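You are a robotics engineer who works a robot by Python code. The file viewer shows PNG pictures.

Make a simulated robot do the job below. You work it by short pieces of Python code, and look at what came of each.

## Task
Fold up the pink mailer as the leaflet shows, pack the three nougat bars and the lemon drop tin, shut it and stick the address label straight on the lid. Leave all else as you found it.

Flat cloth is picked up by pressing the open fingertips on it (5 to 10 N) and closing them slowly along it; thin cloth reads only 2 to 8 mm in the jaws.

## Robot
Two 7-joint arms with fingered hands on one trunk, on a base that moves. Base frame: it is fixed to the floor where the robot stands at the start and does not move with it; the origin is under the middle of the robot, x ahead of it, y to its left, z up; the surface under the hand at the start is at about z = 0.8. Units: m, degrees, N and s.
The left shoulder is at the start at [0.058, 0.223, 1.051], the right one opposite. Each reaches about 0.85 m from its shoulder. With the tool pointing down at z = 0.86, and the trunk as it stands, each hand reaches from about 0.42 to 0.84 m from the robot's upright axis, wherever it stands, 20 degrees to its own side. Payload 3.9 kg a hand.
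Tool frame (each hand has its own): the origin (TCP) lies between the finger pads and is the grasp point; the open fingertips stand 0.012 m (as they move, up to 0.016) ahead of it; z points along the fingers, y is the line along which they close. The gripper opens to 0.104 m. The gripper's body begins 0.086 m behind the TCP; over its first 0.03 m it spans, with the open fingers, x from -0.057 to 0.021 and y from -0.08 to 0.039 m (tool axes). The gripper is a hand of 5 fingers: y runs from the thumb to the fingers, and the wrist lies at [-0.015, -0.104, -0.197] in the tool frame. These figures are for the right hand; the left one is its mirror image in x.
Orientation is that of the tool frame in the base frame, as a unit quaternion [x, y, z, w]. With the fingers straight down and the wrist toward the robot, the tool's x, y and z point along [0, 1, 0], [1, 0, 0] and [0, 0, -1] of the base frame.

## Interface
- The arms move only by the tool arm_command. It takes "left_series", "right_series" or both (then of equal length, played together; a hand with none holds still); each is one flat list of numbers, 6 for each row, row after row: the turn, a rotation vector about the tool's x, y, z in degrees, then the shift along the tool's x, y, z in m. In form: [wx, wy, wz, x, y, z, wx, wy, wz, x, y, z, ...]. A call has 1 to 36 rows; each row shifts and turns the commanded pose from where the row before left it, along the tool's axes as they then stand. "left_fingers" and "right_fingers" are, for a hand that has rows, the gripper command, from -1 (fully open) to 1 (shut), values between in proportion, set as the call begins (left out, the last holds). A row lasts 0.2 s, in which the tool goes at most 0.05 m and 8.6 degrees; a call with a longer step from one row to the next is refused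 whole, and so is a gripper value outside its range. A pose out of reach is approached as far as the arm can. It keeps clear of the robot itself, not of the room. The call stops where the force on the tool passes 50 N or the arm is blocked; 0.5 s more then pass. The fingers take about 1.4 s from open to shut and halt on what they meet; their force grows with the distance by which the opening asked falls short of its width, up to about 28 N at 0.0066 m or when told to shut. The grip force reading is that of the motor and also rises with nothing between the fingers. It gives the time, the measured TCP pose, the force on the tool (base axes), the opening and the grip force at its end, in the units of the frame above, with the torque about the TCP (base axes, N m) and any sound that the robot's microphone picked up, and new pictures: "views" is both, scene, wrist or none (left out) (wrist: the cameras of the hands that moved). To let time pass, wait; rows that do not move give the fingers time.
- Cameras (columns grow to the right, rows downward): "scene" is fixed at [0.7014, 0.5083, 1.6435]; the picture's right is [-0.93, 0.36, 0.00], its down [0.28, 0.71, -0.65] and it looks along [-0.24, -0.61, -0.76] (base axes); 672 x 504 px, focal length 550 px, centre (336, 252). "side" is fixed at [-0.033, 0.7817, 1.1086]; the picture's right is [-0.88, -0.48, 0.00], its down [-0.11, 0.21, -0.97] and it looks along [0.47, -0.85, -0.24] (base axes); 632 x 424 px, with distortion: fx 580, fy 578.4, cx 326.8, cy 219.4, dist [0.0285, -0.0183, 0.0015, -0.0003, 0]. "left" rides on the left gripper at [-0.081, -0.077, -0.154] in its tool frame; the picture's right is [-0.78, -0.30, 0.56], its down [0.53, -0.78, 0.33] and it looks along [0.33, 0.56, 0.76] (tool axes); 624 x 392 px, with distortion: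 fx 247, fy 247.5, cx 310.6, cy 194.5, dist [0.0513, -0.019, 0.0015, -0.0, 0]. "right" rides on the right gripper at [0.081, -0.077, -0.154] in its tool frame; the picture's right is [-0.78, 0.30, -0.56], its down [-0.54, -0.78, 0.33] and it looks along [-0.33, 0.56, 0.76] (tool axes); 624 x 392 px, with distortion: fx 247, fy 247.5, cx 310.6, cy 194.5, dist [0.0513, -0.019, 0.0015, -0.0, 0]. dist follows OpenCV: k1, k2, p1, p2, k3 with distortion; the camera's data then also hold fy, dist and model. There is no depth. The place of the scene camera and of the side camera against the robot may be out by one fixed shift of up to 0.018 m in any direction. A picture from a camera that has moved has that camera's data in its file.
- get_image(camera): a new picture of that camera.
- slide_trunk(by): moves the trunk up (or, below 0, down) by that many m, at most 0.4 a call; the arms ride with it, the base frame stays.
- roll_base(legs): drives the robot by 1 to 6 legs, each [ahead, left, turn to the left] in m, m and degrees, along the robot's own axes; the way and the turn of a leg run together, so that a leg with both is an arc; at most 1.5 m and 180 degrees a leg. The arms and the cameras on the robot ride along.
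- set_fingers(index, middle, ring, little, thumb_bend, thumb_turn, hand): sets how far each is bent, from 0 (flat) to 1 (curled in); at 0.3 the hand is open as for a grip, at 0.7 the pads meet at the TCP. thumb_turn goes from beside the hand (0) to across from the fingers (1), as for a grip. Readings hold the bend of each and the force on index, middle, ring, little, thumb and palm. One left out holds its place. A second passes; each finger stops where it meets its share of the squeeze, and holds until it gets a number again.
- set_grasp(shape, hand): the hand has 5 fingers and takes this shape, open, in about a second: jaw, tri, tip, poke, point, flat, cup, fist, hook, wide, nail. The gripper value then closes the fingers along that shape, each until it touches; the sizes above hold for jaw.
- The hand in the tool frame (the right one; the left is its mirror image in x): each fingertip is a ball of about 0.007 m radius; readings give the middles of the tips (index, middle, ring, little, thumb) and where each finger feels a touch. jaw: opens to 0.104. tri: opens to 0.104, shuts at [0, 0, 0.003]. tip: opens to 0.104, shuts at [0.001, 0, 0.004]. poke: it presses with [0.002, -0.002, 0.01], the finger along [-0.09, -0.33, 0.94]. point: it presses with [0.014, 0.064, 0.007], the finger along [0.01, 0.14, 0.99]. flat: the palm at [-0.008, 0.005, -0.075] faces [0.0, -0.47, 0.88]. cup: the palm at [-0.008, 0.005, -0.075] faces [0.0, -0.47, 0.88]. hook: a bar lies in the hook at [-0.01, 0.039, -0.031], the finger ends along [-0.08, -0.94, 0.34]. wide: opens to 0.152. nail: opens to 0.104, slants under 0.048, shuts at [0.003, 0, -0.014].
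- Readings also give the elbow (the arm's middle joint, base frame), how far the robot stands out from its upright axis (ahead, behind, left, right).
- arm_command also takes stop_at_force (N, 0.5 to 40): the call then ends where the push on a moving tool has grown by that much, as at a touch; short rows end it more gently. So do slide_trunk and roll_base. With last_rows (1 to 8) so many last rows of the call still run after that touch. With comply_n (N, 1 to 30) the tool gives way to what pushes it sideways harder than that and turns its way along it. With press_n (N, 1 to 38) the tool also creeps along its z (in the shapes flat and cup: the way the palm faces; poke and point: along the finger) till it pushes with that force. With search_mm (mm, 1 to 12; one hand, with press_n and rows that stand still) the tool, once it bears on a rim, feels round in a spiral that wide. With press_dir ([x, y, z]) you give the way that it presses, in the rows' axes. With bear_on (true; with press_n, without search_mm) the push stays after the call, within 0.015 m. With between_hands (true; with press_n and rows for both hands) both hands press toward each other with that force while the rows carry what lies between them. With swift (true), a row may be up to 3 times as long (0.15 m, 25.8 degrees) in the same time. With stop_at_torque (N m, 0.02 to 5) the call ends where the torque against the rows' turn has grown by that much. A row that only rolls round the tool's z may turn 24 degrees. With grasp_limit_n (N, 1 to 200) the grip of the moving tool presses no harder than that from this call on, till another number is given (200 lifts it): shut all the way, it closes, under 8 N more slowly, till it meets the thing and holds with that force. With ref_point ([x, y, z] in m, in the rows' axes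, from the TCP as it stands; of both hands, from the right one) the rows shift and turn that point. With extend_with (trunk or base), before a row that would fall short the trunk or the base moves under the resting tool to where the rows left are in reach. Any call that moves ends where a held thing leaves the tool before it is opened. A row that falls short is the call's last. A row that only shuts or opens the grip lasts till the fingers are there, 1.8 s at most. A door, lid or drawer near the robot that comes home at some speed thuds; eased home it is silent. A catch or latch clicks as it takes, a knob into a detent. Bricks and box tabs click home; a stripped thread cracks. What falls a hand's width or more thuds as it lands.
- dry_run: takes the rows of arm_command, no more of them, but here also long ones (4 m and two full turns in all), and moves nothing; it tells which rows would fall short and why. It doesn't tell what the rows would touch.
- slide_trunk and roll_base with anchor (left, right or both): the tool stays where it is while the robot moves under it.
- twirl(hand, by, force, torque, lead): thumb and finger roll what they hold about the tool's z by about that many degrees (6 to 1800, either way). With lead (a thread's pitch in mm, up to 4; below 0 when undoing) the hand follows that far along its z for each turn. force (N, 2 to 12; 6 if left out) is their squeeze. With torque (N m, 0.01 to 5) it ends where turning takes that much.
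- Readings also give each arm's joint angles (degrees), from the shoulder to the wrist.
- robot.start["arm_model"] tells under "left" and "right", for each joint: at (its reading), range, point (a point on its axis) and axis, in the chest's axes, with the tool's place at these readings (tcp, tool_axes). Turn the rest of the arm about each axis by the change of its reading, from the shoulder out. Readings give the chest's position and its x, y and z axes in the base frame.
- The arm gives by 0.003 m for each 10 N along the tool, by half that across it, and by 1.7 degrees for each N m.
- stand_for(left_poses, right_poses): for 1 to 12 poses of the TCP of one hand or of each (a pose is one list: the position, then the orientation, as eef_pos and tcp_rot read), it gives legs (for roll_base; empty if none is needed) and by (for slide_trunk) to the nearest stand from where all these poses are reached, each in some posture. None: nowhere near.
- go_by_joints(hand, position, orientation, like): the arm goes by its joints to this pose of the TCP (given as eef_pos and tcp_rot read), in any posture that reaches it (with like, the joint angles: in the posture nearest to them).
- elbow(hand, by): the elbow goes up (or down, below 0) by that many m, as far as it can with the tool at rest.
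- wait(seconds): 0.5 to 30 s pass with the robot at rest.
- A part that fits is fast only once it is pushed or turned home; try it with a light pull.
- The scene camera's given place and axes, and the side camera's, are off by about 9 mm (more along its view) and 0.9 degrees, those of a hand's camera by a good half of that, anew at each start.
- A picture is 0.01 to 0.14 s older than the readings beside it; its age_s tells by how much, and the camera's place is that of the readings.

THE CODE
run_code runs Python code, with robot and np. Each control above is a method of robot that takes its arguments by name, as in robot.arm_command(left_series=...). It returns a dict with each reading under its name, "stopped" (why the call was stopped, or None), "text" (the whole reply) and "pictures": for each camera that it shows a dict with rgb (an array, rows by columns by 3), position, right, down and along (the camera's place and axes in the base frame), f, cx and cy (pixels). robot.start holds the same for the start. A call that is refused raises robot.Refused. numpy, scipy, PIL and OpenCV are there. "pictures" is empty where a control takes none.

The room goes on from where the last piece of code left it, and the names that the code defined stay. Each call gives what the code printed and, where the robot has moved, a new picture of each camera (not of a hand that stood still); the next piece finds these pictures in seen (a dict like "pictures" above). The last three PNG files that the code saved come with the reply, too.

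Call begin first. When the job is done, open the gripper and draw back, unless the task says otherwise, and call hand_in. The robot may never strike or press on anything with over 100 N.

Request:
begin()

```text
The code runs in /workdir/runs/start0.
time: 0.0
left_eef_pos: [0.3644, -0.0547, 1.0673]
left_tcp_rot: [0.707, 0.707, 0.001, -0.001]
left_ft_force: [0.0, 0.3, -0.3]
left_moment: [0.03, -0.02, -0.01]
left_finger_gap: 0.1036
left_gripper_force: 0.1
left_shape: jaw
left_bend: [0.3, 0.3, 0.3, 0.3, 0.3, 0.97]
left_finger forces: [0.0, 0.0, 0.0, 0.0, 0.1, 0.0]
left_fingertips: [[-0.0063, 0.0581, 0.0033], [0.0108, 0.0592, 0.004], [0.0281, 0.0597, 0.0001], [0.0427, 0.0561, -0.0192], [-0.0001, -0.0596, 0.0016]]
left_joint angles: [121.6, 5.7, -66.7, 110.3, 82.6, -115.2, 99.9]
left_elbow: [0.3564, 0.2378, 1.1806]
right_eef_pos: [0.2853, -0.4306, 1.0104]
right_tcp_rot: [0.707, 0.707, 0.0, 0.0]
right_ft_force: [-0.2, -0.7, 0.5]
right_moment: [0.0, -0.02, -0.01]
right_finger_gap: 0.1042
right_gripper_force: 0.0
right_shape: jaw
right_bend: [0.3, 0.3, 0.3, 0.3, 0.3, 0.97]
right_finger forces: [0.0, 0.1, 0.1, 0.0, 0.0, 0.0]
right_fingertips: [[0.0068, 0.058, 0.0027], [-0.0109, 0.0595, 0.0041], [-0.0283, 0.0589, 0.0003], [-0.0424, 0.0565, -0.0185], [-0.0002, -0.0585, 0.0013]]
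right_joint angles: [62.1, 139.2, -40.1, 130.9, 122.7, -51.0, 4.4]
right_elbow: [-0.1237, -0.4453, 1.209]
trunk travel left (down, up): [-0.175, 0.216]
robot x, y, heading: [-0.0004, -0.0001, -0.1]
stands out: [0.441, 0.425, 0.306, 0.525]
chest position: [0.0179, -0.0012, 1.0573]
chest axes: [[0.986, 0.0003, -0.1665], [0.0, 1.0, 0.0019], [0.1665, -0.0019, 0.986]]
at 0 s; pictures: scene, right, left, side
```

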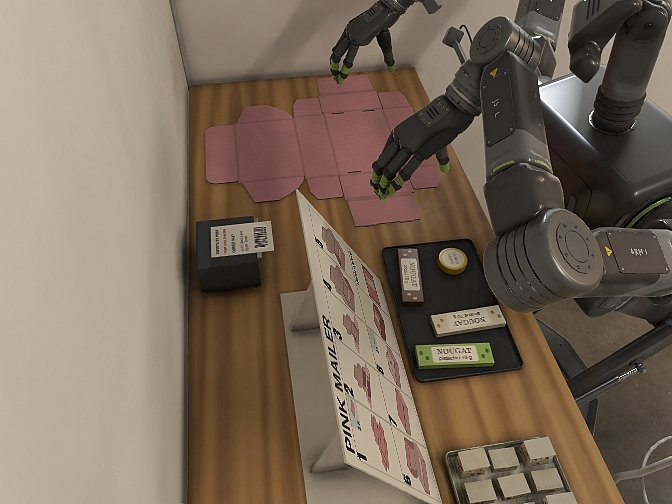

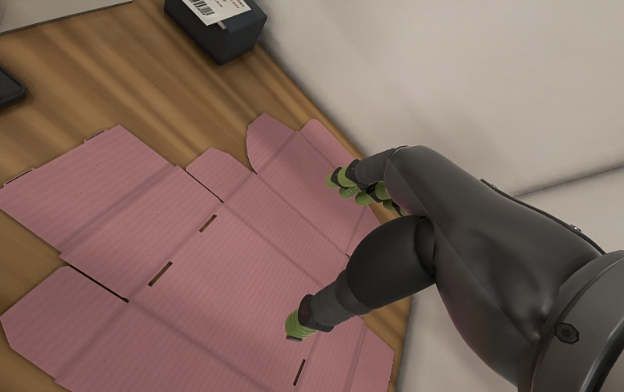

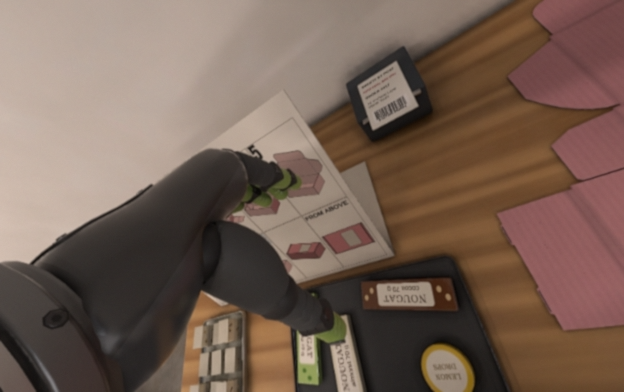

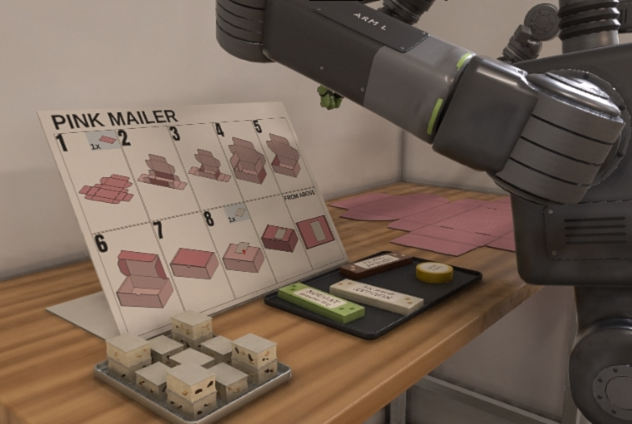

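```python
import numpy as np, cv2, json
from PIL import Image
print(robot.start.keys())
P=robot.start['pictures']
for k,v in P.items():
    print(k,{a:(b if a!='rgb' else b.shape) for a,b in v.items()})
print(robot.start['arm_model'])
im=Image.fromarray(P['side']['rgb']).crop((30,90,360,350)).resize((1320,1040),Image.LANCZOS); im.save('a.png')
im=Image.fromarray(P['scene']['rgb']).crop((180,50,480,300)).resize((1200,1000),Image.LANCZOS); im.save('b.png')
```

```text
dict_keys(['stopped', 'text', 'time', 'left_eef_pos', 'left_tcp_rot', 'left_ft_force', 'left_moment', 'left_finger_gap', 'left_gripper_force', 'left_shape', 'left_bend', 'left_finger forces', 'left_fingertips', 'left_joint angles', 'left_elbow', 'right_eef_pos', 'right_tcp_rot', 'right_ft_force', 'right_moment', 'right_finger_gap', 'right_gripper_force', 'right_shape', 'right_bend', 'right_finger forces', 'right_fingertips', 'right_joint angles', 'right_elbow', 'trunk travel left (down, up)', 'robot x, y, heading', 'stands out', 'chest position', 'chest axes', 'pictures', 'arm_model'])
scene {'position': array([0.7014, 0.5083, 1.6435]), 'right': array([-0.9322,  0.362 ,  0.    ]), 'down': array([ 0.275 ,  0.7082, -0.6502]), 'along': array([-0.2354, -0.6061, -0.7597]), 'f': 550.3, 'cx': 336.0, 'cy': 252.0, 'age_s': 0.067, 'rgb': (504, 672, 3)}
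right {'position': array([ 0.2084, -0.3517,  1.1647]), 'right': array([ 0.2952, -0.7772,  0.5557]), 'down': array([-0.7776, -0.5334, -0.3329]), 'along': array([ 0.5551, -0.3339, -0.7618]), 'f': 247.0, 'cx': 310.6, 'cy': 194.5, 'fy': 247.5, 'dist': array([ 0.0513, -0.019 ,  0.0015, -0.    ,  0.    ]), 'model': 'radial', 'age_s': 0.039, 'rgb': (392, 624, 3)}
left {'position': array([ 0.2881, -0.1354,  1.2221]), 'right': array([-0.2951, -0.7758, -0.5576]), 'down': array([-0.7774,  0.5343, -0.3319]), 'along': array([ 0.5554,  0.3356, -0.7608]), 'f': 247.0, 'cx': 310.6, 'cy': 194.5, 'fy': 247.5, 'dist': array([ 0.0513, -0.019 ,  0.0015, -0.    ,  0.    ]), 'model': 'radial', 'age_s': 0.047, 'rgb': (392, 624, 3)}
side {'position': array([-0.033 ,  0.7817,  1.1086]), 'right': array([-0.8768, -0.4809,  0.    ]), 'down': array([-0.1136,  0.2071, -0.9717]), 'along': array([ 0.4673, -0.852 , -0.2362]), 'f': 580.0, 'cx': 326.8, 'cy': 219.4, 'fy': 578.4, 'dist': array([ 0.0285, -0.0183,  0.0015, -0.0003,  0.    ]), 'model': 'radial', 'age_s': 0.098, 'rgb': (424, 632, 3)}
{'left': {'at': [121.58, 5.67, -66.68, 110.33, 82.57, -115.17, 99.94], 'range': [[-66.0, 170.0], [-23.0, 147.0], [-147.0, 147.0], [2.0, 144.0], [-164.0, 164.0], [-115.0, 115.0], [-172.0, 172.0]], 'point': [[0.04, 0.1556, 0.0003], [0.04, 0.2251, 0.0002], [0.1233, 0.2349, 0.0514], [0.3151, 0.2394, 0.1786], [0.2898, 0.1488, 0.2086], [0.2041, -0.0344, 0.2459], [0.2441, -0.0345, 0.2081]], 'axis': [[-0.0003, -1.0, 0.0019], [-0.5237, 0.0018, 0.8519], [-0.8477, -0.0996, -0.521], [0.5142, -0.3955, -0.7611], [0.4166, 0.8908, -0.1814], [-0.6769, 0.1708, -0.716], [-0.7264, 0.0022, 0.6873]], 'slides': [False, False, False, False, False, False, False], 'tcp': [0.3399, -0.05, 0.0688], 'tool_axes': [[0.0003, 1.0, -0.0029], [0.986, 0.0002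, 0.1665], [0.1665, -0.0029, -0.986]]}, 'right': {'at': [62.11, 139.21, -40.05, 130.93, 122.66, -51.02, 4.41], 'range': [[-66.0, 170.0], [-23.0, 147.0], [-147.0, 147.0], [2.0, 144.0], [-164.0, 164.0], [-115.0, 115.0], [-172.0, 172.0]], 'point': [[0.0399, -0.1515, 0.0009], [0.0399, -0.221, 0.001], [-0.0259, -0.2851, 0.036], [-0.1648, -0.4445, 0.1271], [-0.0696, -0.4549, 0.1514], [0.1339, -0.4426, 0.1782], [0.1738, -0.4427, 0.1404]], 'axis': [[-0.0003, -1.0, 0.0019], [-0.4678, -0.0015, -0.8838], [-0.6693, -0.6525, 0.3554], [-0.1408, 0.5811, 0.8016], [0.9896, 0.0599, 0.1304], [0.0526, -0.9969, 0.0587], [0.7264, -0.0021, -0.6873]], 'slides': [False, False, False, False, False, False, False], 'tcp': [0.2697, -0.4281, 0.001], 'tool_axes': [[0.0003, 1.0, -0.0028], [0.986, 0.0002, 0.1665], [0.1665, -0.0028, -0.986]]}}
at 0 s; pictures: a.png, b.png
```

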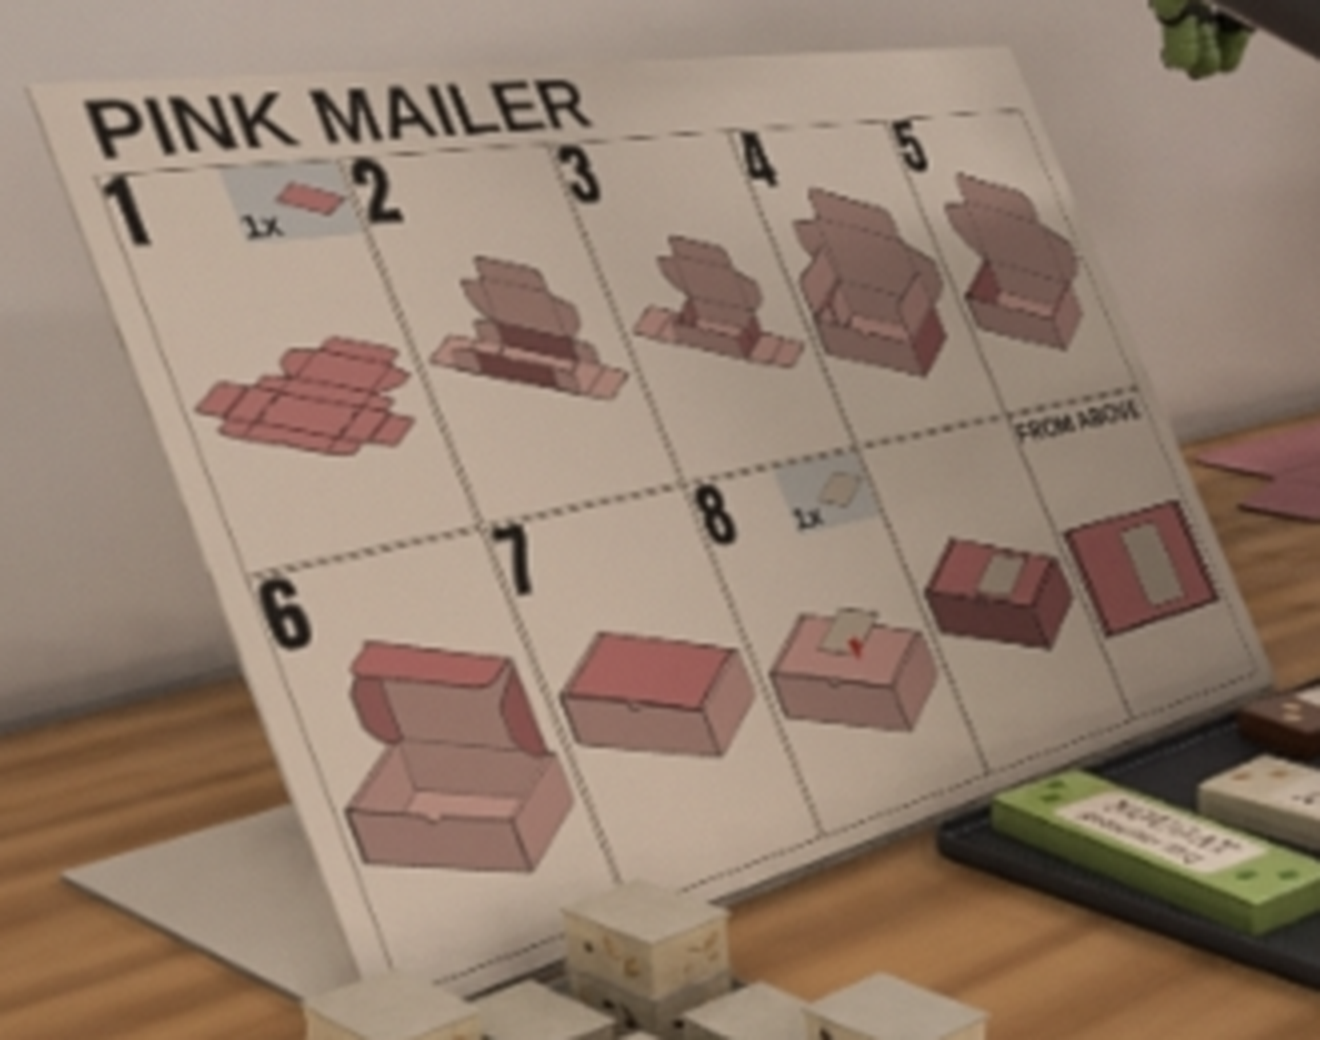

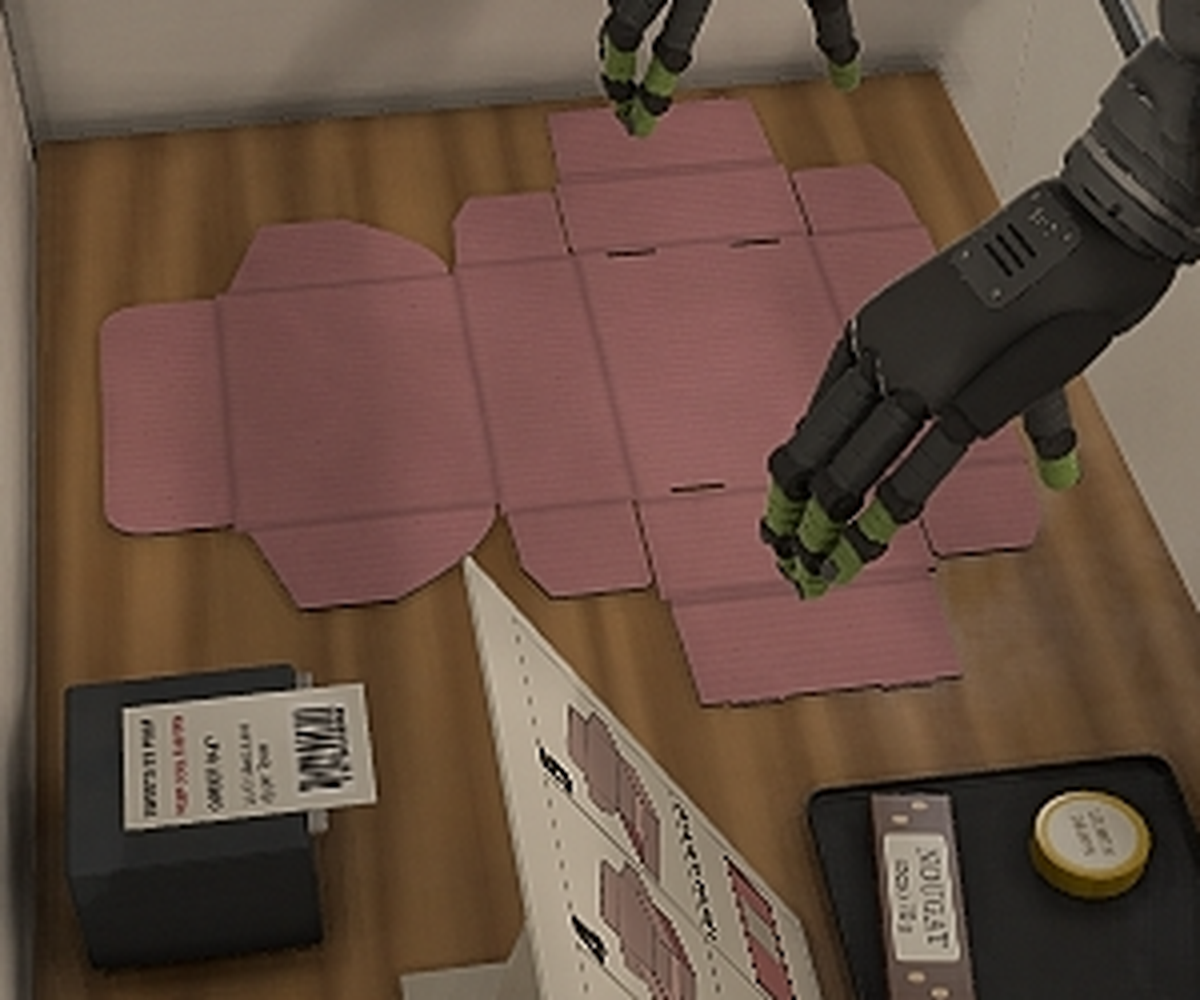

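```python
from scipy.spatial.transform import Rotation as Rot
from PIL import ImageDraw
def camK(c):
    K=np.array([[c['f'],0,c['cx']],[0,c.get('fy',c['f']),c['cy']],[0,0,1.]])
    d=np.array(c.get('dist',np.zeros(5)),float)
    R=np.array([c['right'],c['down'],c['along']],float)
    return K,d,R,np.array(c['position'],float)
def proj(c,pts):
    K,d,R,p=camK(c)
    pts=np.asarray(pts,float).reshape(-1,3)
    q=(pts-p)@R.T
    z=q[:,2]; x=q[:,0]/z; y=q[:,1]/z
    r2=x*x+y*y
    rad=1+d[0]*r2+d[1]*r2*r2+d[4]*r2**3
    xd=x*rad+2*d[2]*x*y+d[3]*(r2+2*x*x); yd=y*rad+d[2]*(r2+2*y*y)+2*d[3]*x*y
    uv=np.stack([K[0,0]*xd+K[0,2],K[1,1]*yd+K[1,2]],1)
    uv[(z<=0.005)|(r2>3.5)]=-1e4
    return uv
def ray(c,uv):
    K,d,R,p=camK(c)
    n=cv2.undistortPointsIter(np.array(uv,float).reshape(-1,1,2),K,d,None,None,(3,100,1e-9)).reshape(-1,2) if hasattr(cv2,'undistortPointsIter') else cv2.undistortPoints(np.array(uv,float).reshape(-1,1,2),K,d).reshape(-1,2)
    v=np.c_[n,np.ones(len(n))]@R
    return p,v/np.linalg.norm(v,axis=1,keepdims=True)
def onz(c,uv,z):
    p,v=ray(c,uv); t=(z-p[2])/v[:,2]; return p+v*t[:,None]
def tri(obs):
    A=np.zeros((3,3));b=np.zeros(3);L=[]
    for c,uv in obs:
        p,v=ray(c,[uv]);v=v[0];M=np.eye(3)-np.outer(v,v);A+=M;b+=M@p;L.append((M,p))
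    x=np.linalg.solve(A,b)
    return x,[float(np.linalg.norm(M@(x-p))) for M,p in L]
def topview(c,x0,x1,y0,y1,z,res=0.0006,grid=0.05):
    # picture: up = +x, left = +y
    H=int((x1-x0)/res);W=int((y1-y0)/res)
    X,Y=np.meshgrid(x1-np.arange(H)*res,y1-np.arange(W)*res,indexing='ij')
    uv=proj(c,np.stack([X.ravel(),Y.ravel(),np.full(X.size,z)],1)).astype(np.float32)
    o=cv2.remap(c['rgb'],uv[:,0].reshape(H,W),uv[:,1].reshape(H,W),cv2.INTER_CUBIC)
    im=Image.fromarray(o);D=ImageDraw.Draw(im)
    if grid:
        for x in np.arange(np.ceil(x0/grid)*grid,x1,grid):
            r=(x1-x)/res;D.text((2,r-10),'%.2f'%x,fill=(255,255,0))
            D.line([(0,r),(12,r)],fill=(255,255,0))
            for y in np.arange(np.ceil(y0/grid)*grid,y1,grid):
                cc=(y1-y)/res;D.line([(cc-3,r),(cc+3,r)],fill=(0,255,255));D.line([(cc,r-3),(cc,r+3)],fill=(0,255,255))
        for y in np.arange(np.ceil(y0/grid)*grid,y1,grid):
            cc=(y1-y)/res;D.text((cc+2,2),'%.2f'%y,fill=(255,255,0))
    return im
topview(P['scene'],0.1,0.85,-0.7,0.5,0.8,res=0.0009).save('a.png')
topview(P['right'],0.1,0.85,-0.7,0.0,0.8,res=0.0007).save('b.png')
topview(P['left'],0.1,0.85,-0.5,0.4,0.8,res=0.0008).save('c.png')
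```

```text
at 0 s; pictures: a.png, b.png, c.png
```

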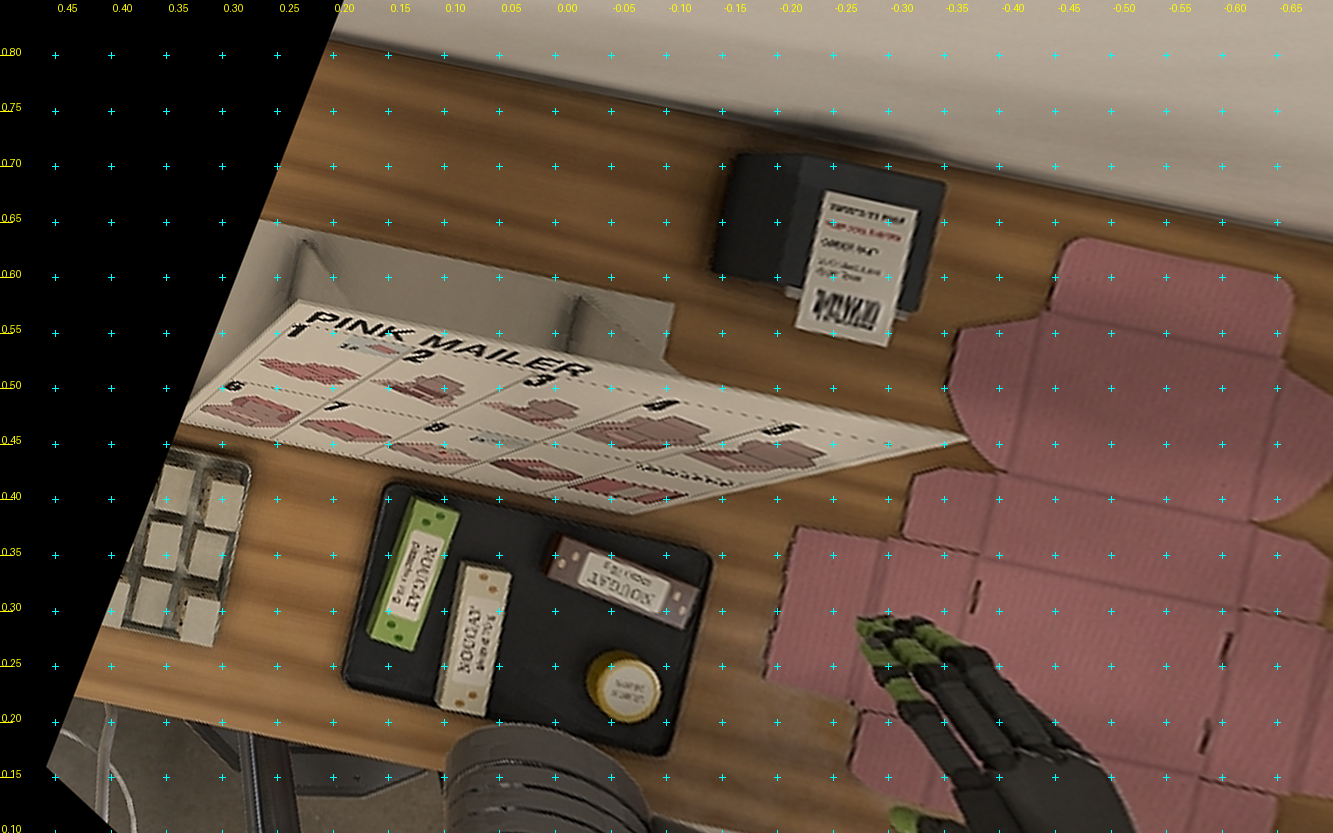

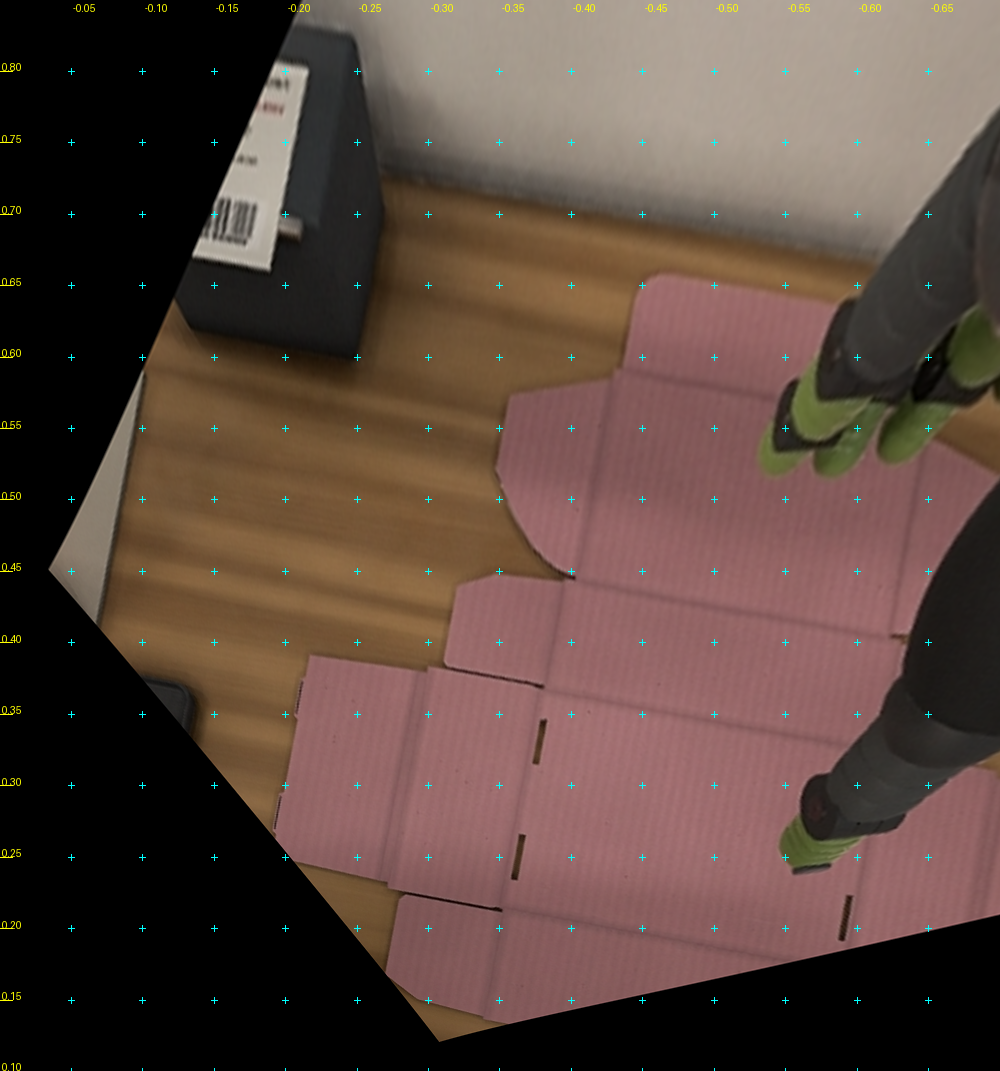

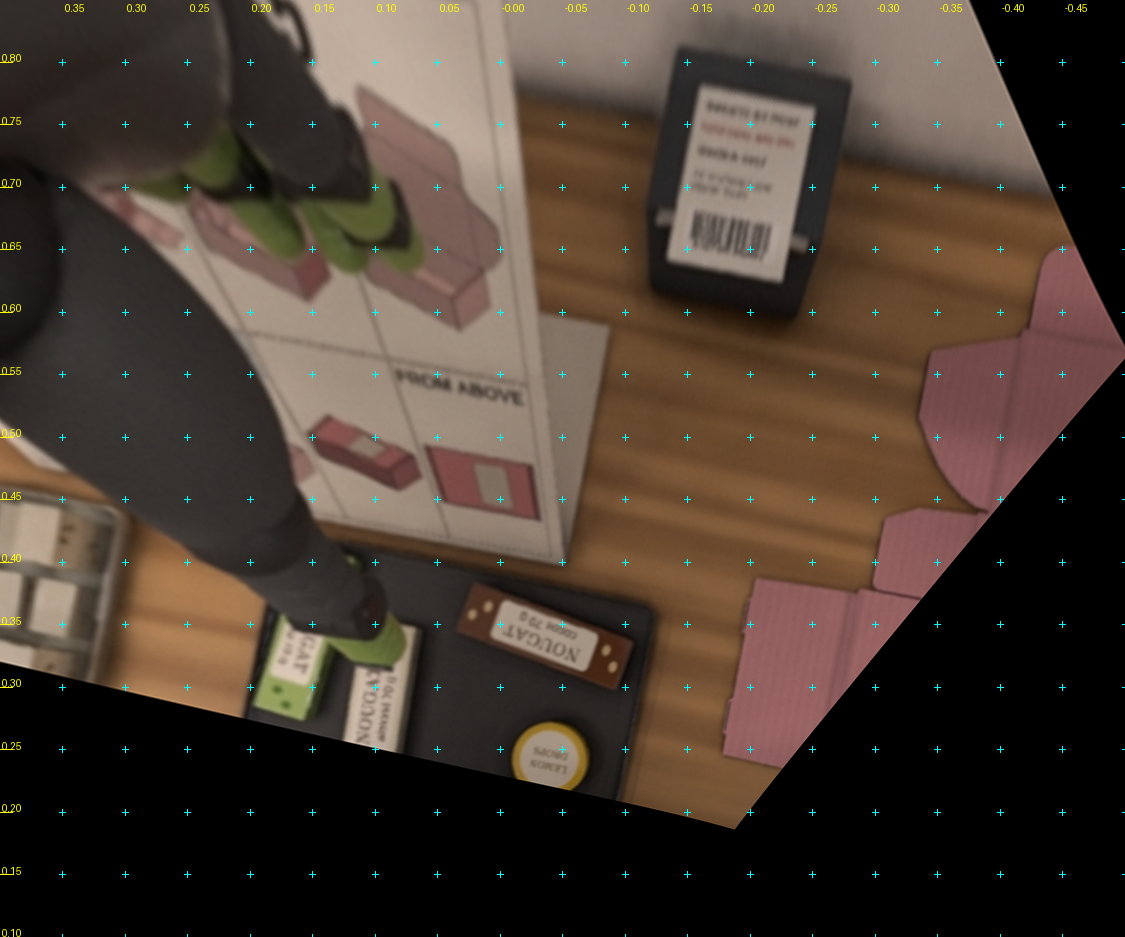

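```python
topview(P['scene'],-0.3,0.85,-1.2,0.5,0.8,res=0.0013,grid=0.1).save('a.png')
Image.fromarray(P['scene']['rgb']).resize((1344,1008),Image.LANCZOS).save('b.png')
Image.fromarray(P['side']['rgb']).resize((1264,848),Image.LANCZOS).save('c.png')
```

```text
at 0 s; pictures: a.png, b.png, c.png
```

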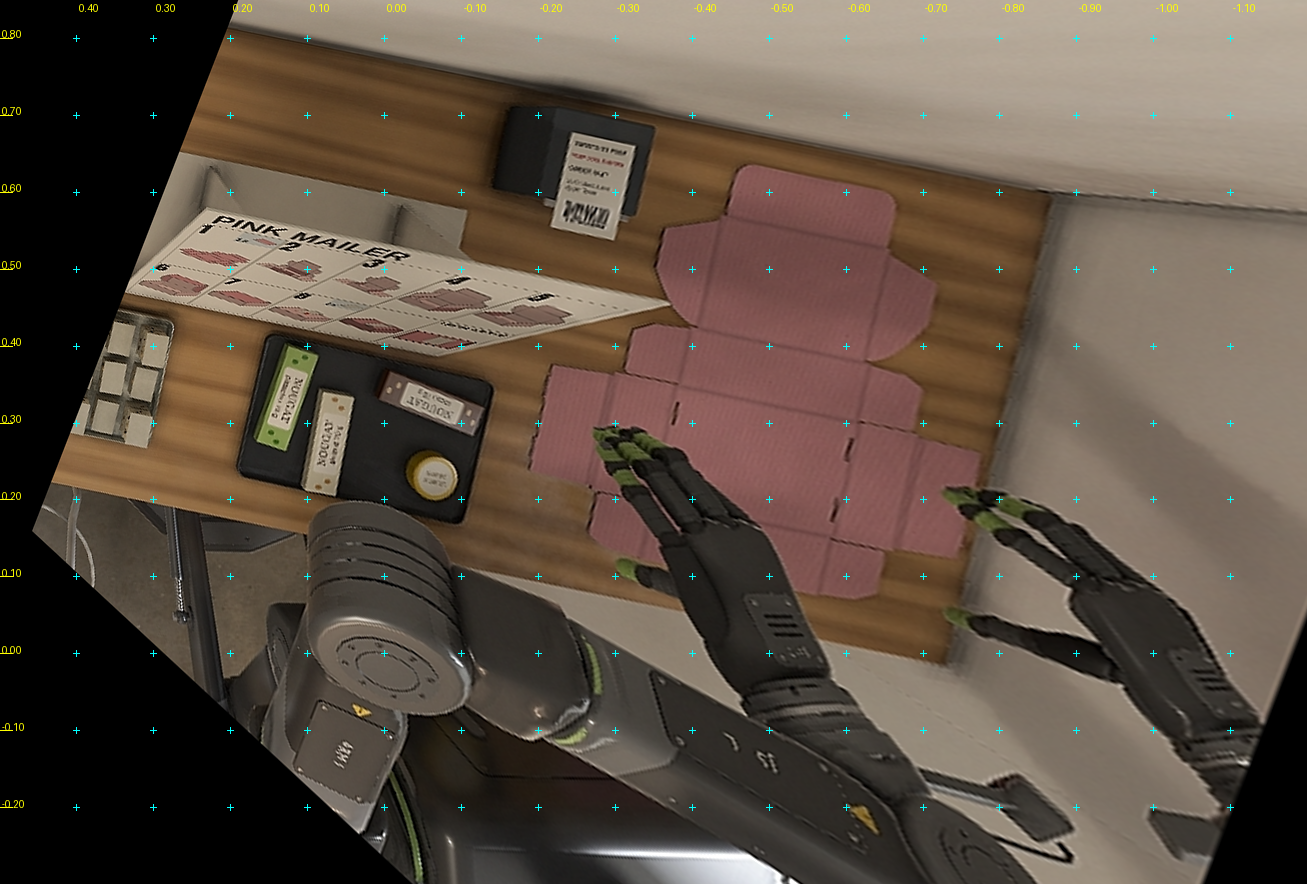

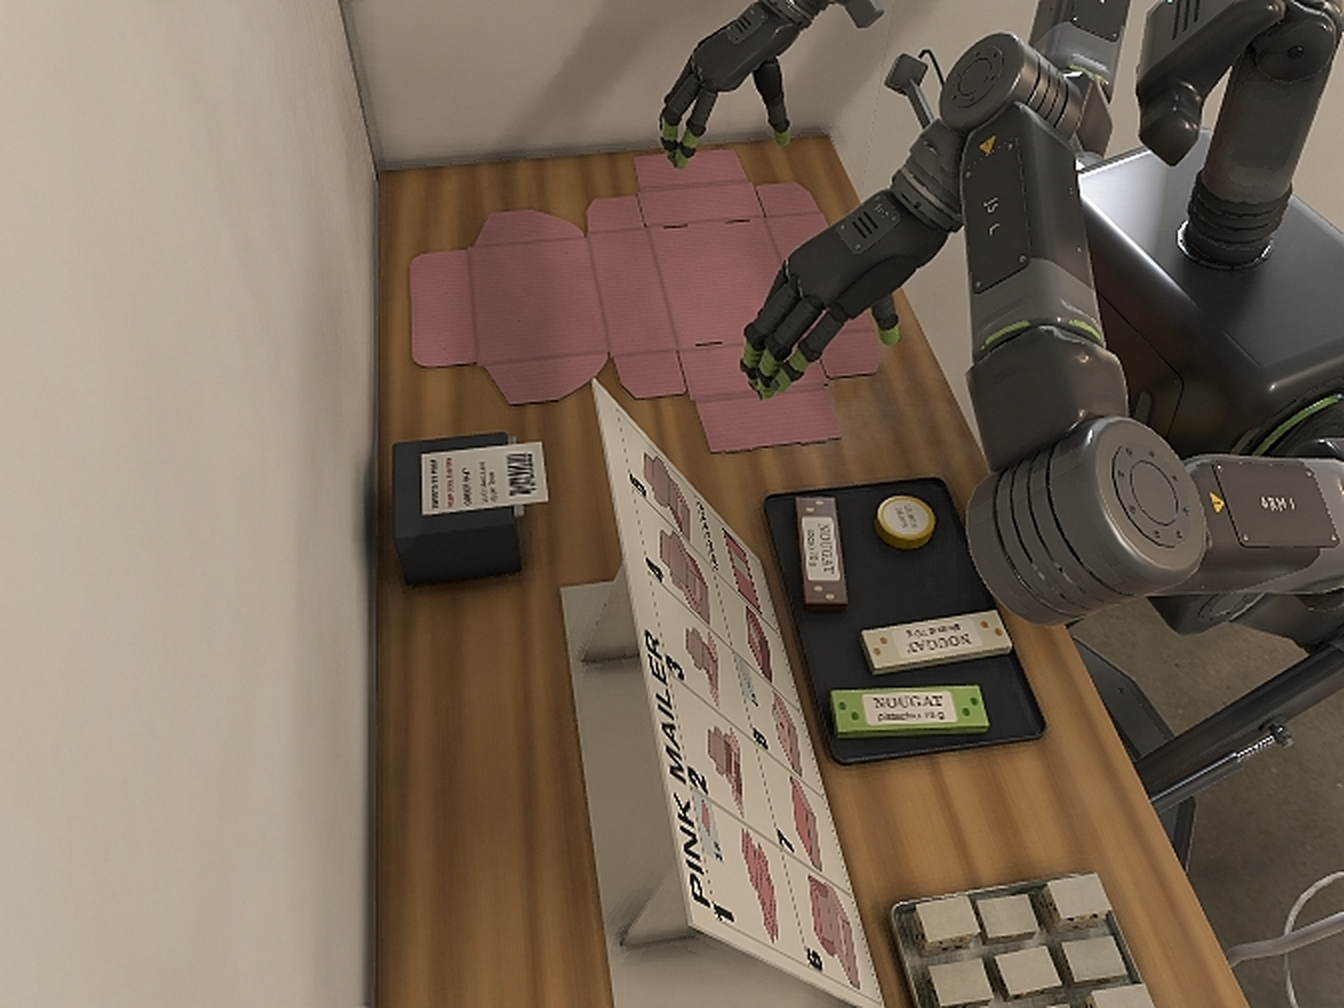

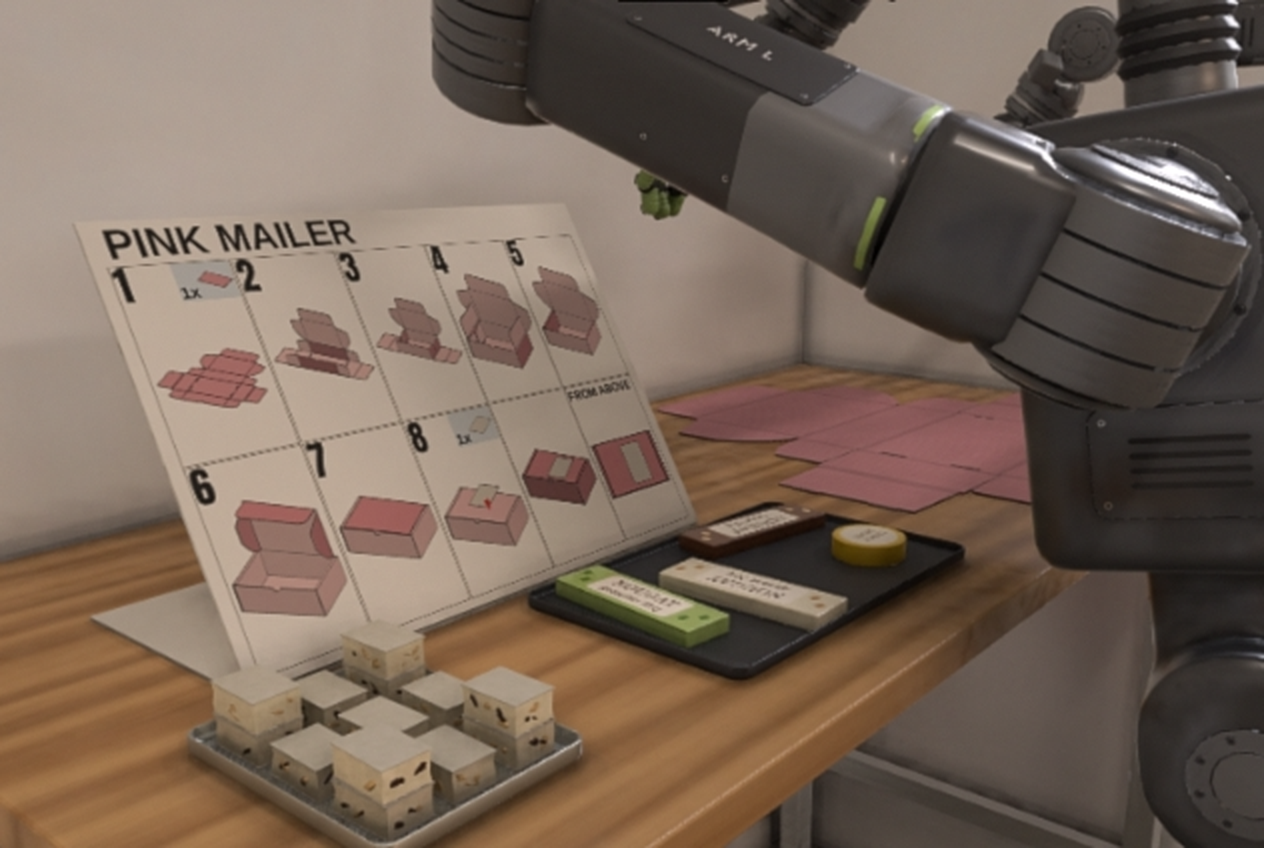

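```python
import time
S=dict(robot.start)   # latest readings
AM=robot.start['arm_model']
def fk_chest(hand,q,full=False):
    m=AM[hand];R=np.eye(3);t=np.zeros(3);pts=[];axs=[]
    for i in range(7):
        p=np.array(m['point'][i]);a=np.array(m['axis'][i]);a=a/np.linalg.norm(a)
        pts.append(R@p+t);axs.append(R@a)
        Ri=Rot.from_rotvec(a*np.radians(q[i]-m['at'][i])).as_matrix()
        t=R@(p-Ri@p)+t;R=R@Ri
    T=np.array(m['tool_axes']).T
    U,_,Vt=np.linalg.svd(T);T=U@Vt
    p=R@np.array(m['tcp'])+t
    return (p,R@T,np.array(pts),np.array(axs))
def chest():
    A=np.array(S['chest axes']).T;U,_,Vt=np.linalg.svd(A)
    return np.array(S['chest position']),U@Vt
def fk(hand,q,ch=None):
    c,A=ch or chest();p,R,pts,axs=fk_chest(hand,q)
    return c+A@p,A@R,c+pts@A.T,axs@A.T
for h in('left','right'):
    p,R,pts,ax=fk(h,S[h+'_joint angles']);print(p,S[h+'_eef_pos']);print(pts.round(3))
for h in('left','right'):
    p,R,pts,ax=fk_chest(h,[0]*7);print(p.round(3));print(R.round(2));print(pts.round(3));print(ax.round(2))
print(robot.start['text'])
help(robot.arm_command)
print([a for a in dir(robot) if not a.startswith('_')])
```

```text
[ 0.36469745 -0.05089358  1.0685117 ] [0.3644, -0.0547, 1.0673]
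[[ 0.057  0.154  1.051]
 [ 0.057  0.224  1.051]
 [ 0.148  0.234  1.088]
 [ 0.358  0.238  1.181]
 [ 0.338  0.147  1.215]
 [ 0.26  -0.036  1.266]
 [ 0.293 -0.036  1.222]]
[ 0.28403903 -0.4292921   1.01242625] [0.2853, -0.4306, 1.0104]
[[ 0.057 -0.153  1.051]
 [ 0.057 -0.222  1.051]
 [-0.002 -0.286  1.097]
 [-0.123 -0.446  1.209]
 [-0.025 -0.457  1.217]
 [ 0.18  -0.444  1.21 ]
 [ 0.213 -0.444  1.166]]
[ 0.005  0.208 -0.85 ]
[[ 0.   0.8 -0.6]
 [ 1.  -0.  -0. ]
 [-0.  -0.6 -0.8]]
[[ 0.04   0.156  0.   ]
 [ 0.04   0.225  0.   ]
 [ 0.04   0.225 -0.098]
 [ 0.06   0.224 -0.327]
 [ 0.04   0.224 -0.424]
 [ 0.04   0.224 -0.63 ]
 [ 0.04   0.224 -0.685]]
[[-0. -1.  0.]
 [ 1. -0.  0.]
 [-0.  0.  1.]
 [-0. -1.  0.]
 [-0.  0.  1.]
 [-0. -1.  0.]
 [-0.  0.  1.]]
[ 0.005 -0.208 -0.849]
[[ 0.   0.8 -0.6]
 [ 1.  -0.  -0. ]
 [-0.  -0.6 -0.8]]
[[ 0.04  -0.152  0.001]
 [ 0.04  -0.221  0.001]
 [ 0.04  -0.221 -0.097]
 [ 0.06  -0.222 -0.327]
 [ 0.04  -0.222 -0.423]
 [ 0.04  -0.222 -0.629]
 [ 0.04  -0.222 -0.684]]
[[-0. -1.  0.]
 [-1.  0.  0.]
 [-0. -0. -1.]
 [-0. -1.  0.]
 [-0. -0. -1.]
 [-0. -1.  0.]
 [ 0. -0. -1.]]
time: 0.0
left_eef_pos: [0.3644, -0.0547, 1.0673]
left_tcp_rot: [0.707, 0.707, 0.001, -0.001]
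left_ft_force: [0.0, 0.3, -0.3]
left_moment: [0.03, -0.02, -0.01]
left_finger_gap: 0.1036
left_gripper_force: 0.1
left_shape: jaw
left_bend: [0.3, 0.3, 0.3, 0.3, 0.3, 0.97]
left_finger forces: [0.0, 0.0, 0.0, 0.0, 0.1, 0.0]
left_fingertips: [[-0.0063, 0.0581, 0.0033], [0.0108, 0.0592, 0.004], [0.0281, 0.0597, 0.0001], [0.0427, 0.0561, -0.0192], [-0.0001, -0.0596, 0.0016]]
left_joint angles: [121.6, 5.7, -66.7, 110.3, 82.6, -115.2, 99.9]
left_elbow: [0.3564, 0.2378, 1.1806]
right_eef_pos: [0.2853, -0.4306, 1.0104]
right_tcp_rot: [0.707, 0.707, 0.0, 0.0]
right_ft_force: [-0.2, -0.7, 0.5]
right_moment: [0.0, -0.02, -0.01]
right_finger_gap: 0.1042
right_gripper_force: 0.0
right_shape: jaw
right_bend: [0.3, 0.3, 0.3, 0.3, 0.3, 0.97]
right_finger forces: [0.0, 0.1, 0.1, 0.0, 0.0, 0.0]
right_fingertips: [[0.0068, 0.058, 0.0027], [-0.0109, 0.0595, 0.0041], [-0.0283, 0.0589, 0.0003], [-0.0424, 0.0565, -0.0185], [-0.0002, -0.0585, 0.0013]]
right_joint angles: [62.1, 139.2, -40.1, 130.9, 122.7, -51.0, 4.4]
right_elbow: [-0.1237, -0.4453, 1.209]
trunk travel left (down, up): [-0.175, 0.216]
robot x, y, heading: [-0.0004, -0.0001, -0.1]
stands out: [0.441, 0.425, 0.306, 0.525]
chest position: [0.0179, -0.0012, 1.0573]
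chest axes: [[0.986, 0.0003, -0.1665], [0.0, 1.0, 0.0019], [0.1665, -0.0019, 0.986]]
Help on function call in module __main__:

call(**given)

['Refused', 'start']
at 0 s; pictures: none, as the robot has not moved
```

```python
lib=r'''
import numpy as np, cv2
from scipy.spatial.transform import Rotation as Rot, Slerp
TH=np.radians(-10.5)
def Rz(d): return Rot.from_euler('z',d,degrees=True).as_matrix()
def Rx(d): return Rot.from_euler('x',d,degrees=True).as_matrix()
def Ry(d): return Rot.from_euler('y',d,degrees=True).as_matrix()
RT=Rz(np.degrees(TH))      # table -> base
def B(p): return np.asarray(p,float)@RT.T
def T(p): return np.asarray(p,float)@RT
R0=np.array([[0,1,0],[1,0,0],[0,0,-1.]])
def nz(v): v=np.asarray(v,float); return v/np.linalg.norm(v)
def ori(z,y):
    z=nz(z);y=np.asarray(y,float);y=nz(y-z*(y@z));return np.c_[np.cross(y,z),y,z]
def upd(r):
    for k,v in r.items():
        if k not in('pictures',): S[k]=v
    return r
def pose(h):
    return T(S[h+'_eef_pos']),RT.T@Rot.from_quat(S[h+'_tcp_rot']).as_matrix()
def tips(h):
    p,R=pose(h);return p+np.array(S[h+'_fingertips'])@R.T
def force(h): return T(S[h+'_ft_force'])
def ang(Ra,Rb): return np.degrees(np.linalg.norm(Rot.from_matrix(Ra.T@Rb).as_rotvec()))
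def nsteps(a,b,dl,da): return max(1,int(np.ceil(np.linalg.norm(b[0]-a[0])/dl-1e-6)),int(np.ceil(ang(a[1],b[1])/da-1e-6)))
def interp(a,b,n):
    rv=Rot.from_matrix(a[1].T@b[1]).as_rotvec()
    return [(a[0]+(b[0]-a[0])*k/n,a[1]@Rot.from_rotvec(rv*k/n).as_matrix()) for k in range(1,n+1)]
def torows(st,seq):
    o=[];p,R=st
    for q,Q in seq:
        o+=list(np.degrees(Rot.from_matrix(R.T@Q).as_rotvec()))+list(R.T@(q-p));p,R=q,Q
    return [float(x) for x in o]
def norm_wp(h,w):
    if w is None: return None
    if isinstance(w,tuple): w=[w]
    o=[];p,R=pose(h)
    for a,b in w:
        p=p if a is None else np.asarray(a,float);R=R if b is None else b;o.append((p,R))
    return o
def plan(L,R,dl,da):
    W={h:norm_wp(h,w) for h,w in(('left',L),('right',R)) if w is not None}
    n=max(len(w) for w in W.values())
    for h in W: W[h]=W[h]+[W[h][-1]]*(n-len(W[h]))
    cur={h:pose(h) for h in W};seq={h:[] for h in W}
    for i in range(n):
        k=max(nsteps(cur[h],W[h][i],dl,da) for h in W)
        for h in W: seq[h]+=interp(cur[h],W[h][i],k);cur[h]=W[h][i]
    return seq
def st(hs=('left','right')):
    for h in hs:
        p,R=pose(h)
        print(h[0].upper(),'p',p.round(4),'z',R[:,2].round(2),'y',R[:,1].round(2),'F',force(h).round(1),'gap',S[h+'_finger_gap'],'ff',S[h+'_finger forces'],'elb',T(S[h+'_elbow']).round(2),'q',np.round(S[h+'_joint angles']).astype(int).tolist())
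KNOWN=('time','left_','right_','trunk travel','robot x','stands out','chest ')
def extra(r):
    for l in r['text'].split('\n'):
        if l.strip() and not l.startswith(KNOWN): print('  >>',l)
def move(L=None,R=None,dl=0.03,da=7,lf=None,rf=None,hold=0,quiet=False,**kw):
    seq=plan(L,R,dl,da)
    for h in seq: seq[h]+= [seq[h][-1]]*hold
    n=len(next(iter(seq.values())));i=0
    while i<n:
        j=min(n,i+36);a=dict(kw)
        for h in seq: a[h+'_series']=torows(pose(h) if i==0 else seq[h][i-1],seq[h][i:j])
        if lf is not None:a['left_fingers']=lf
        if rf is not None:a['right_fingers']=rf
        r=upd(robot.arm_command(**a));extra(r);i=j
        if r['stopped']: print('STOPPED',r['stopped']);break
    if not quiet:
        st(list(seq))
        for h in seq:
            p,Q=pose(h);e=np.linalg.norm(p-seq[h][-1][0]);ea=ang(Q,seq[h][-1][1])
            if e>0.002 or ea>1: print('  err',h,(p-seq[h][-1][0]).round(4),round(ea,1))
    return r
def dry(L=None,R=None,dl=0.1,da=20):
    seq=plan(L,R,dl,da)
    r=robot.dry_run(**{h+'_series':torows(pose(h),seq[h]) for h in seq});print(r['text']);return r
def camT(c):
    d=dict(c)
    for k in('position','right','down','along'): d[k]=T(c[k])
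    return d
def pic(name):
    r=robot.get_image(camera=name);return camT(r['pictures'][name])
def stand():
    x,y,a=S['robot x, y, heading'];return T([x,y,0])[:2],a-np.degrees(TH)
def do(fn,**k):
    r=upd(getattr(robot,fn)(**k));extra(r)
    if r['stopped']:print('STOPPED',r['stopped'])
    return r
'''
open('lib.py','w').write(lib);exec(lib)
np.set_printoptions(suppress=True,linewidth=160)
P0={k:camT(v) for k,v in P.items()}
st();print(stand())
r=do('roll_base',legs=[[-0.15,0,0]]);print(r['time'],stand(),S['stands out']);st()
```

```text
L p [0.3683 0.0126 1.0673] z [-0.  0. -1.] y [0.98 0.18 0.  ] F [-0.1  0.3 -0.3] gap 0.1036 ff [0.0, 0.0, 0.0, 0.0, 0.1, 0.0] elb [0.31 0.3  1.18] q [122, 6, -67, 110, 83, -115, 100]
R p [ 0.359  -0.3714  1.0104] z [ 0.  0. -1.] y [0.98 0.18 0.  ] F [-0.1 -0.7  0.5] gap 0.1042 ff [0.0, 0.1, 0.1, 0.0, 0.0, 0.0] elb [-0.04 -0.46  1.21] q [62, 139, -40, 131, 123, -51, 4]
(array([-0.00037508, -0.00017122]), np.float64(10.4))
1.9 (array([-0.14829347, -0.02463689]), np.float64(10.5)) [0.44, 0.425, 0.305, 0.525]
L p [ 0.2213 -0.0148  1.067 ] z [ 0.  0. -1.] y [0.98 0.18 0.  ] F [0.1 0.2 0.5] gap 0.1038 ff [0.1, 0.1, 0.1, 0.0, 0.0, 0.1] elb [0.16 0.27 1.18] q [122, 6, -67, 110, 83, -115, 100]
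R p [ 0.2108 -0.4011  1.0093] z [ 0.  0. -1.] y [0.98 0.18 0.  ] F [0.2 0.5 0.4] gap 0.1042 ff [0.0, 0.1, 0.1, 0.0, 0.0, 0.1] elb [-0.19 -0.49  1.21] q [62, 139, -40, 131, 123, -51, 4]
at 2 s; pictures: scene, right, left, side
```

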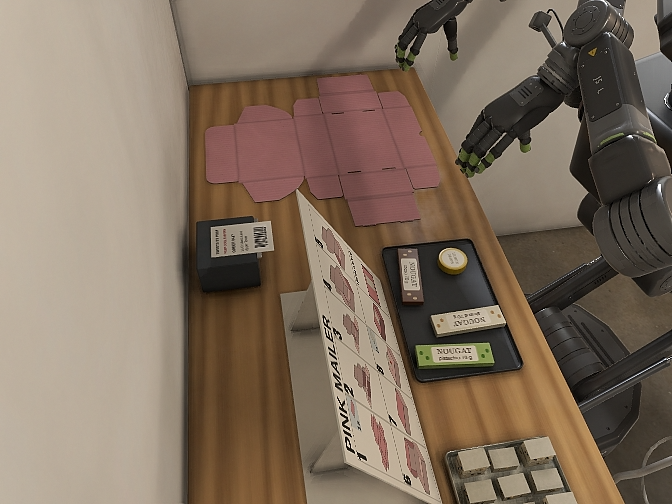

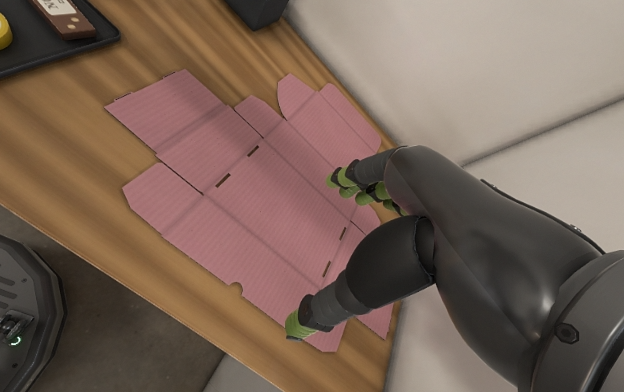

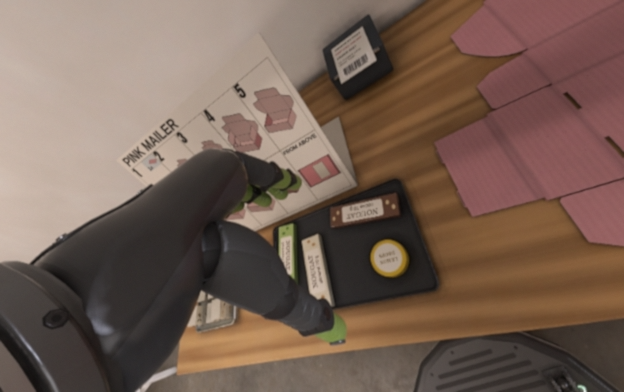

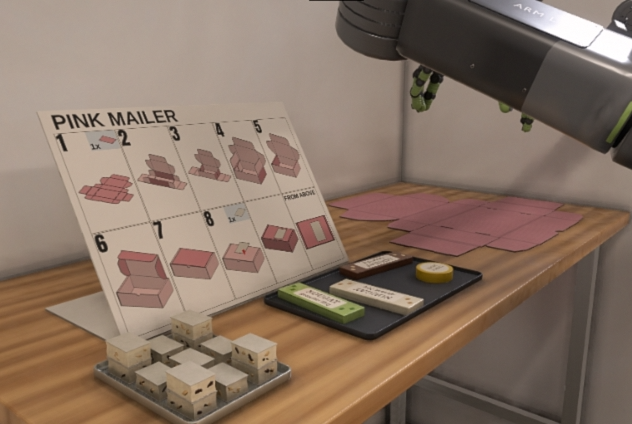

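```python
P1={k:camT(v) for k,v in seen.items()}
r=do('roll_base',legs=[[-0.15,0,0]]);print(r['time'],stand(),S['stands out']);st()
P2={k:pic(k) for k in('left','right','scene','side')}
topview(P1['right'],0.1,0.78,-0.76,-0.05,0.803,res=0.0006).save('a.png')
topview(P1['scene'],0.1,0.78,-0.76,-0.05,0.803,res=0.0006).save('b.png')
```

```text
3.8 (array([-0.29586902, -0.05259861]), np.float64(10.3)) [0.44, 0.425, 0.305, 0.525]
L p [ 0.0737 -0.04    1.0676] z [ 0.  0. -1.] y [0.98 0.18 0.  ] F [-0.6 -0.4  0.1] gap 0.1038 ff [0.0, 0.0, 0.0, 0.0, 0.0, 0.0] elb [0.02 0.24 1.18] q [122, 6, -67, 110, 83, -115, 100]
R p [ 0.0647 -0.4279  1.0114] z [ 0.  0. -1.] y [0.98 0.18 0.  ] F [ 0.1  0.1 -0.3] gap 0.1036 ff [0.1, 0.1, 0.0, 0.1, 0.1, 0.0] elb [-0.33 -0.51  1.21] q [62, 139, -40, 131, 123, -51, 4]
at 4 s; pictures: scene, right, left, side, a.png, b.png
```

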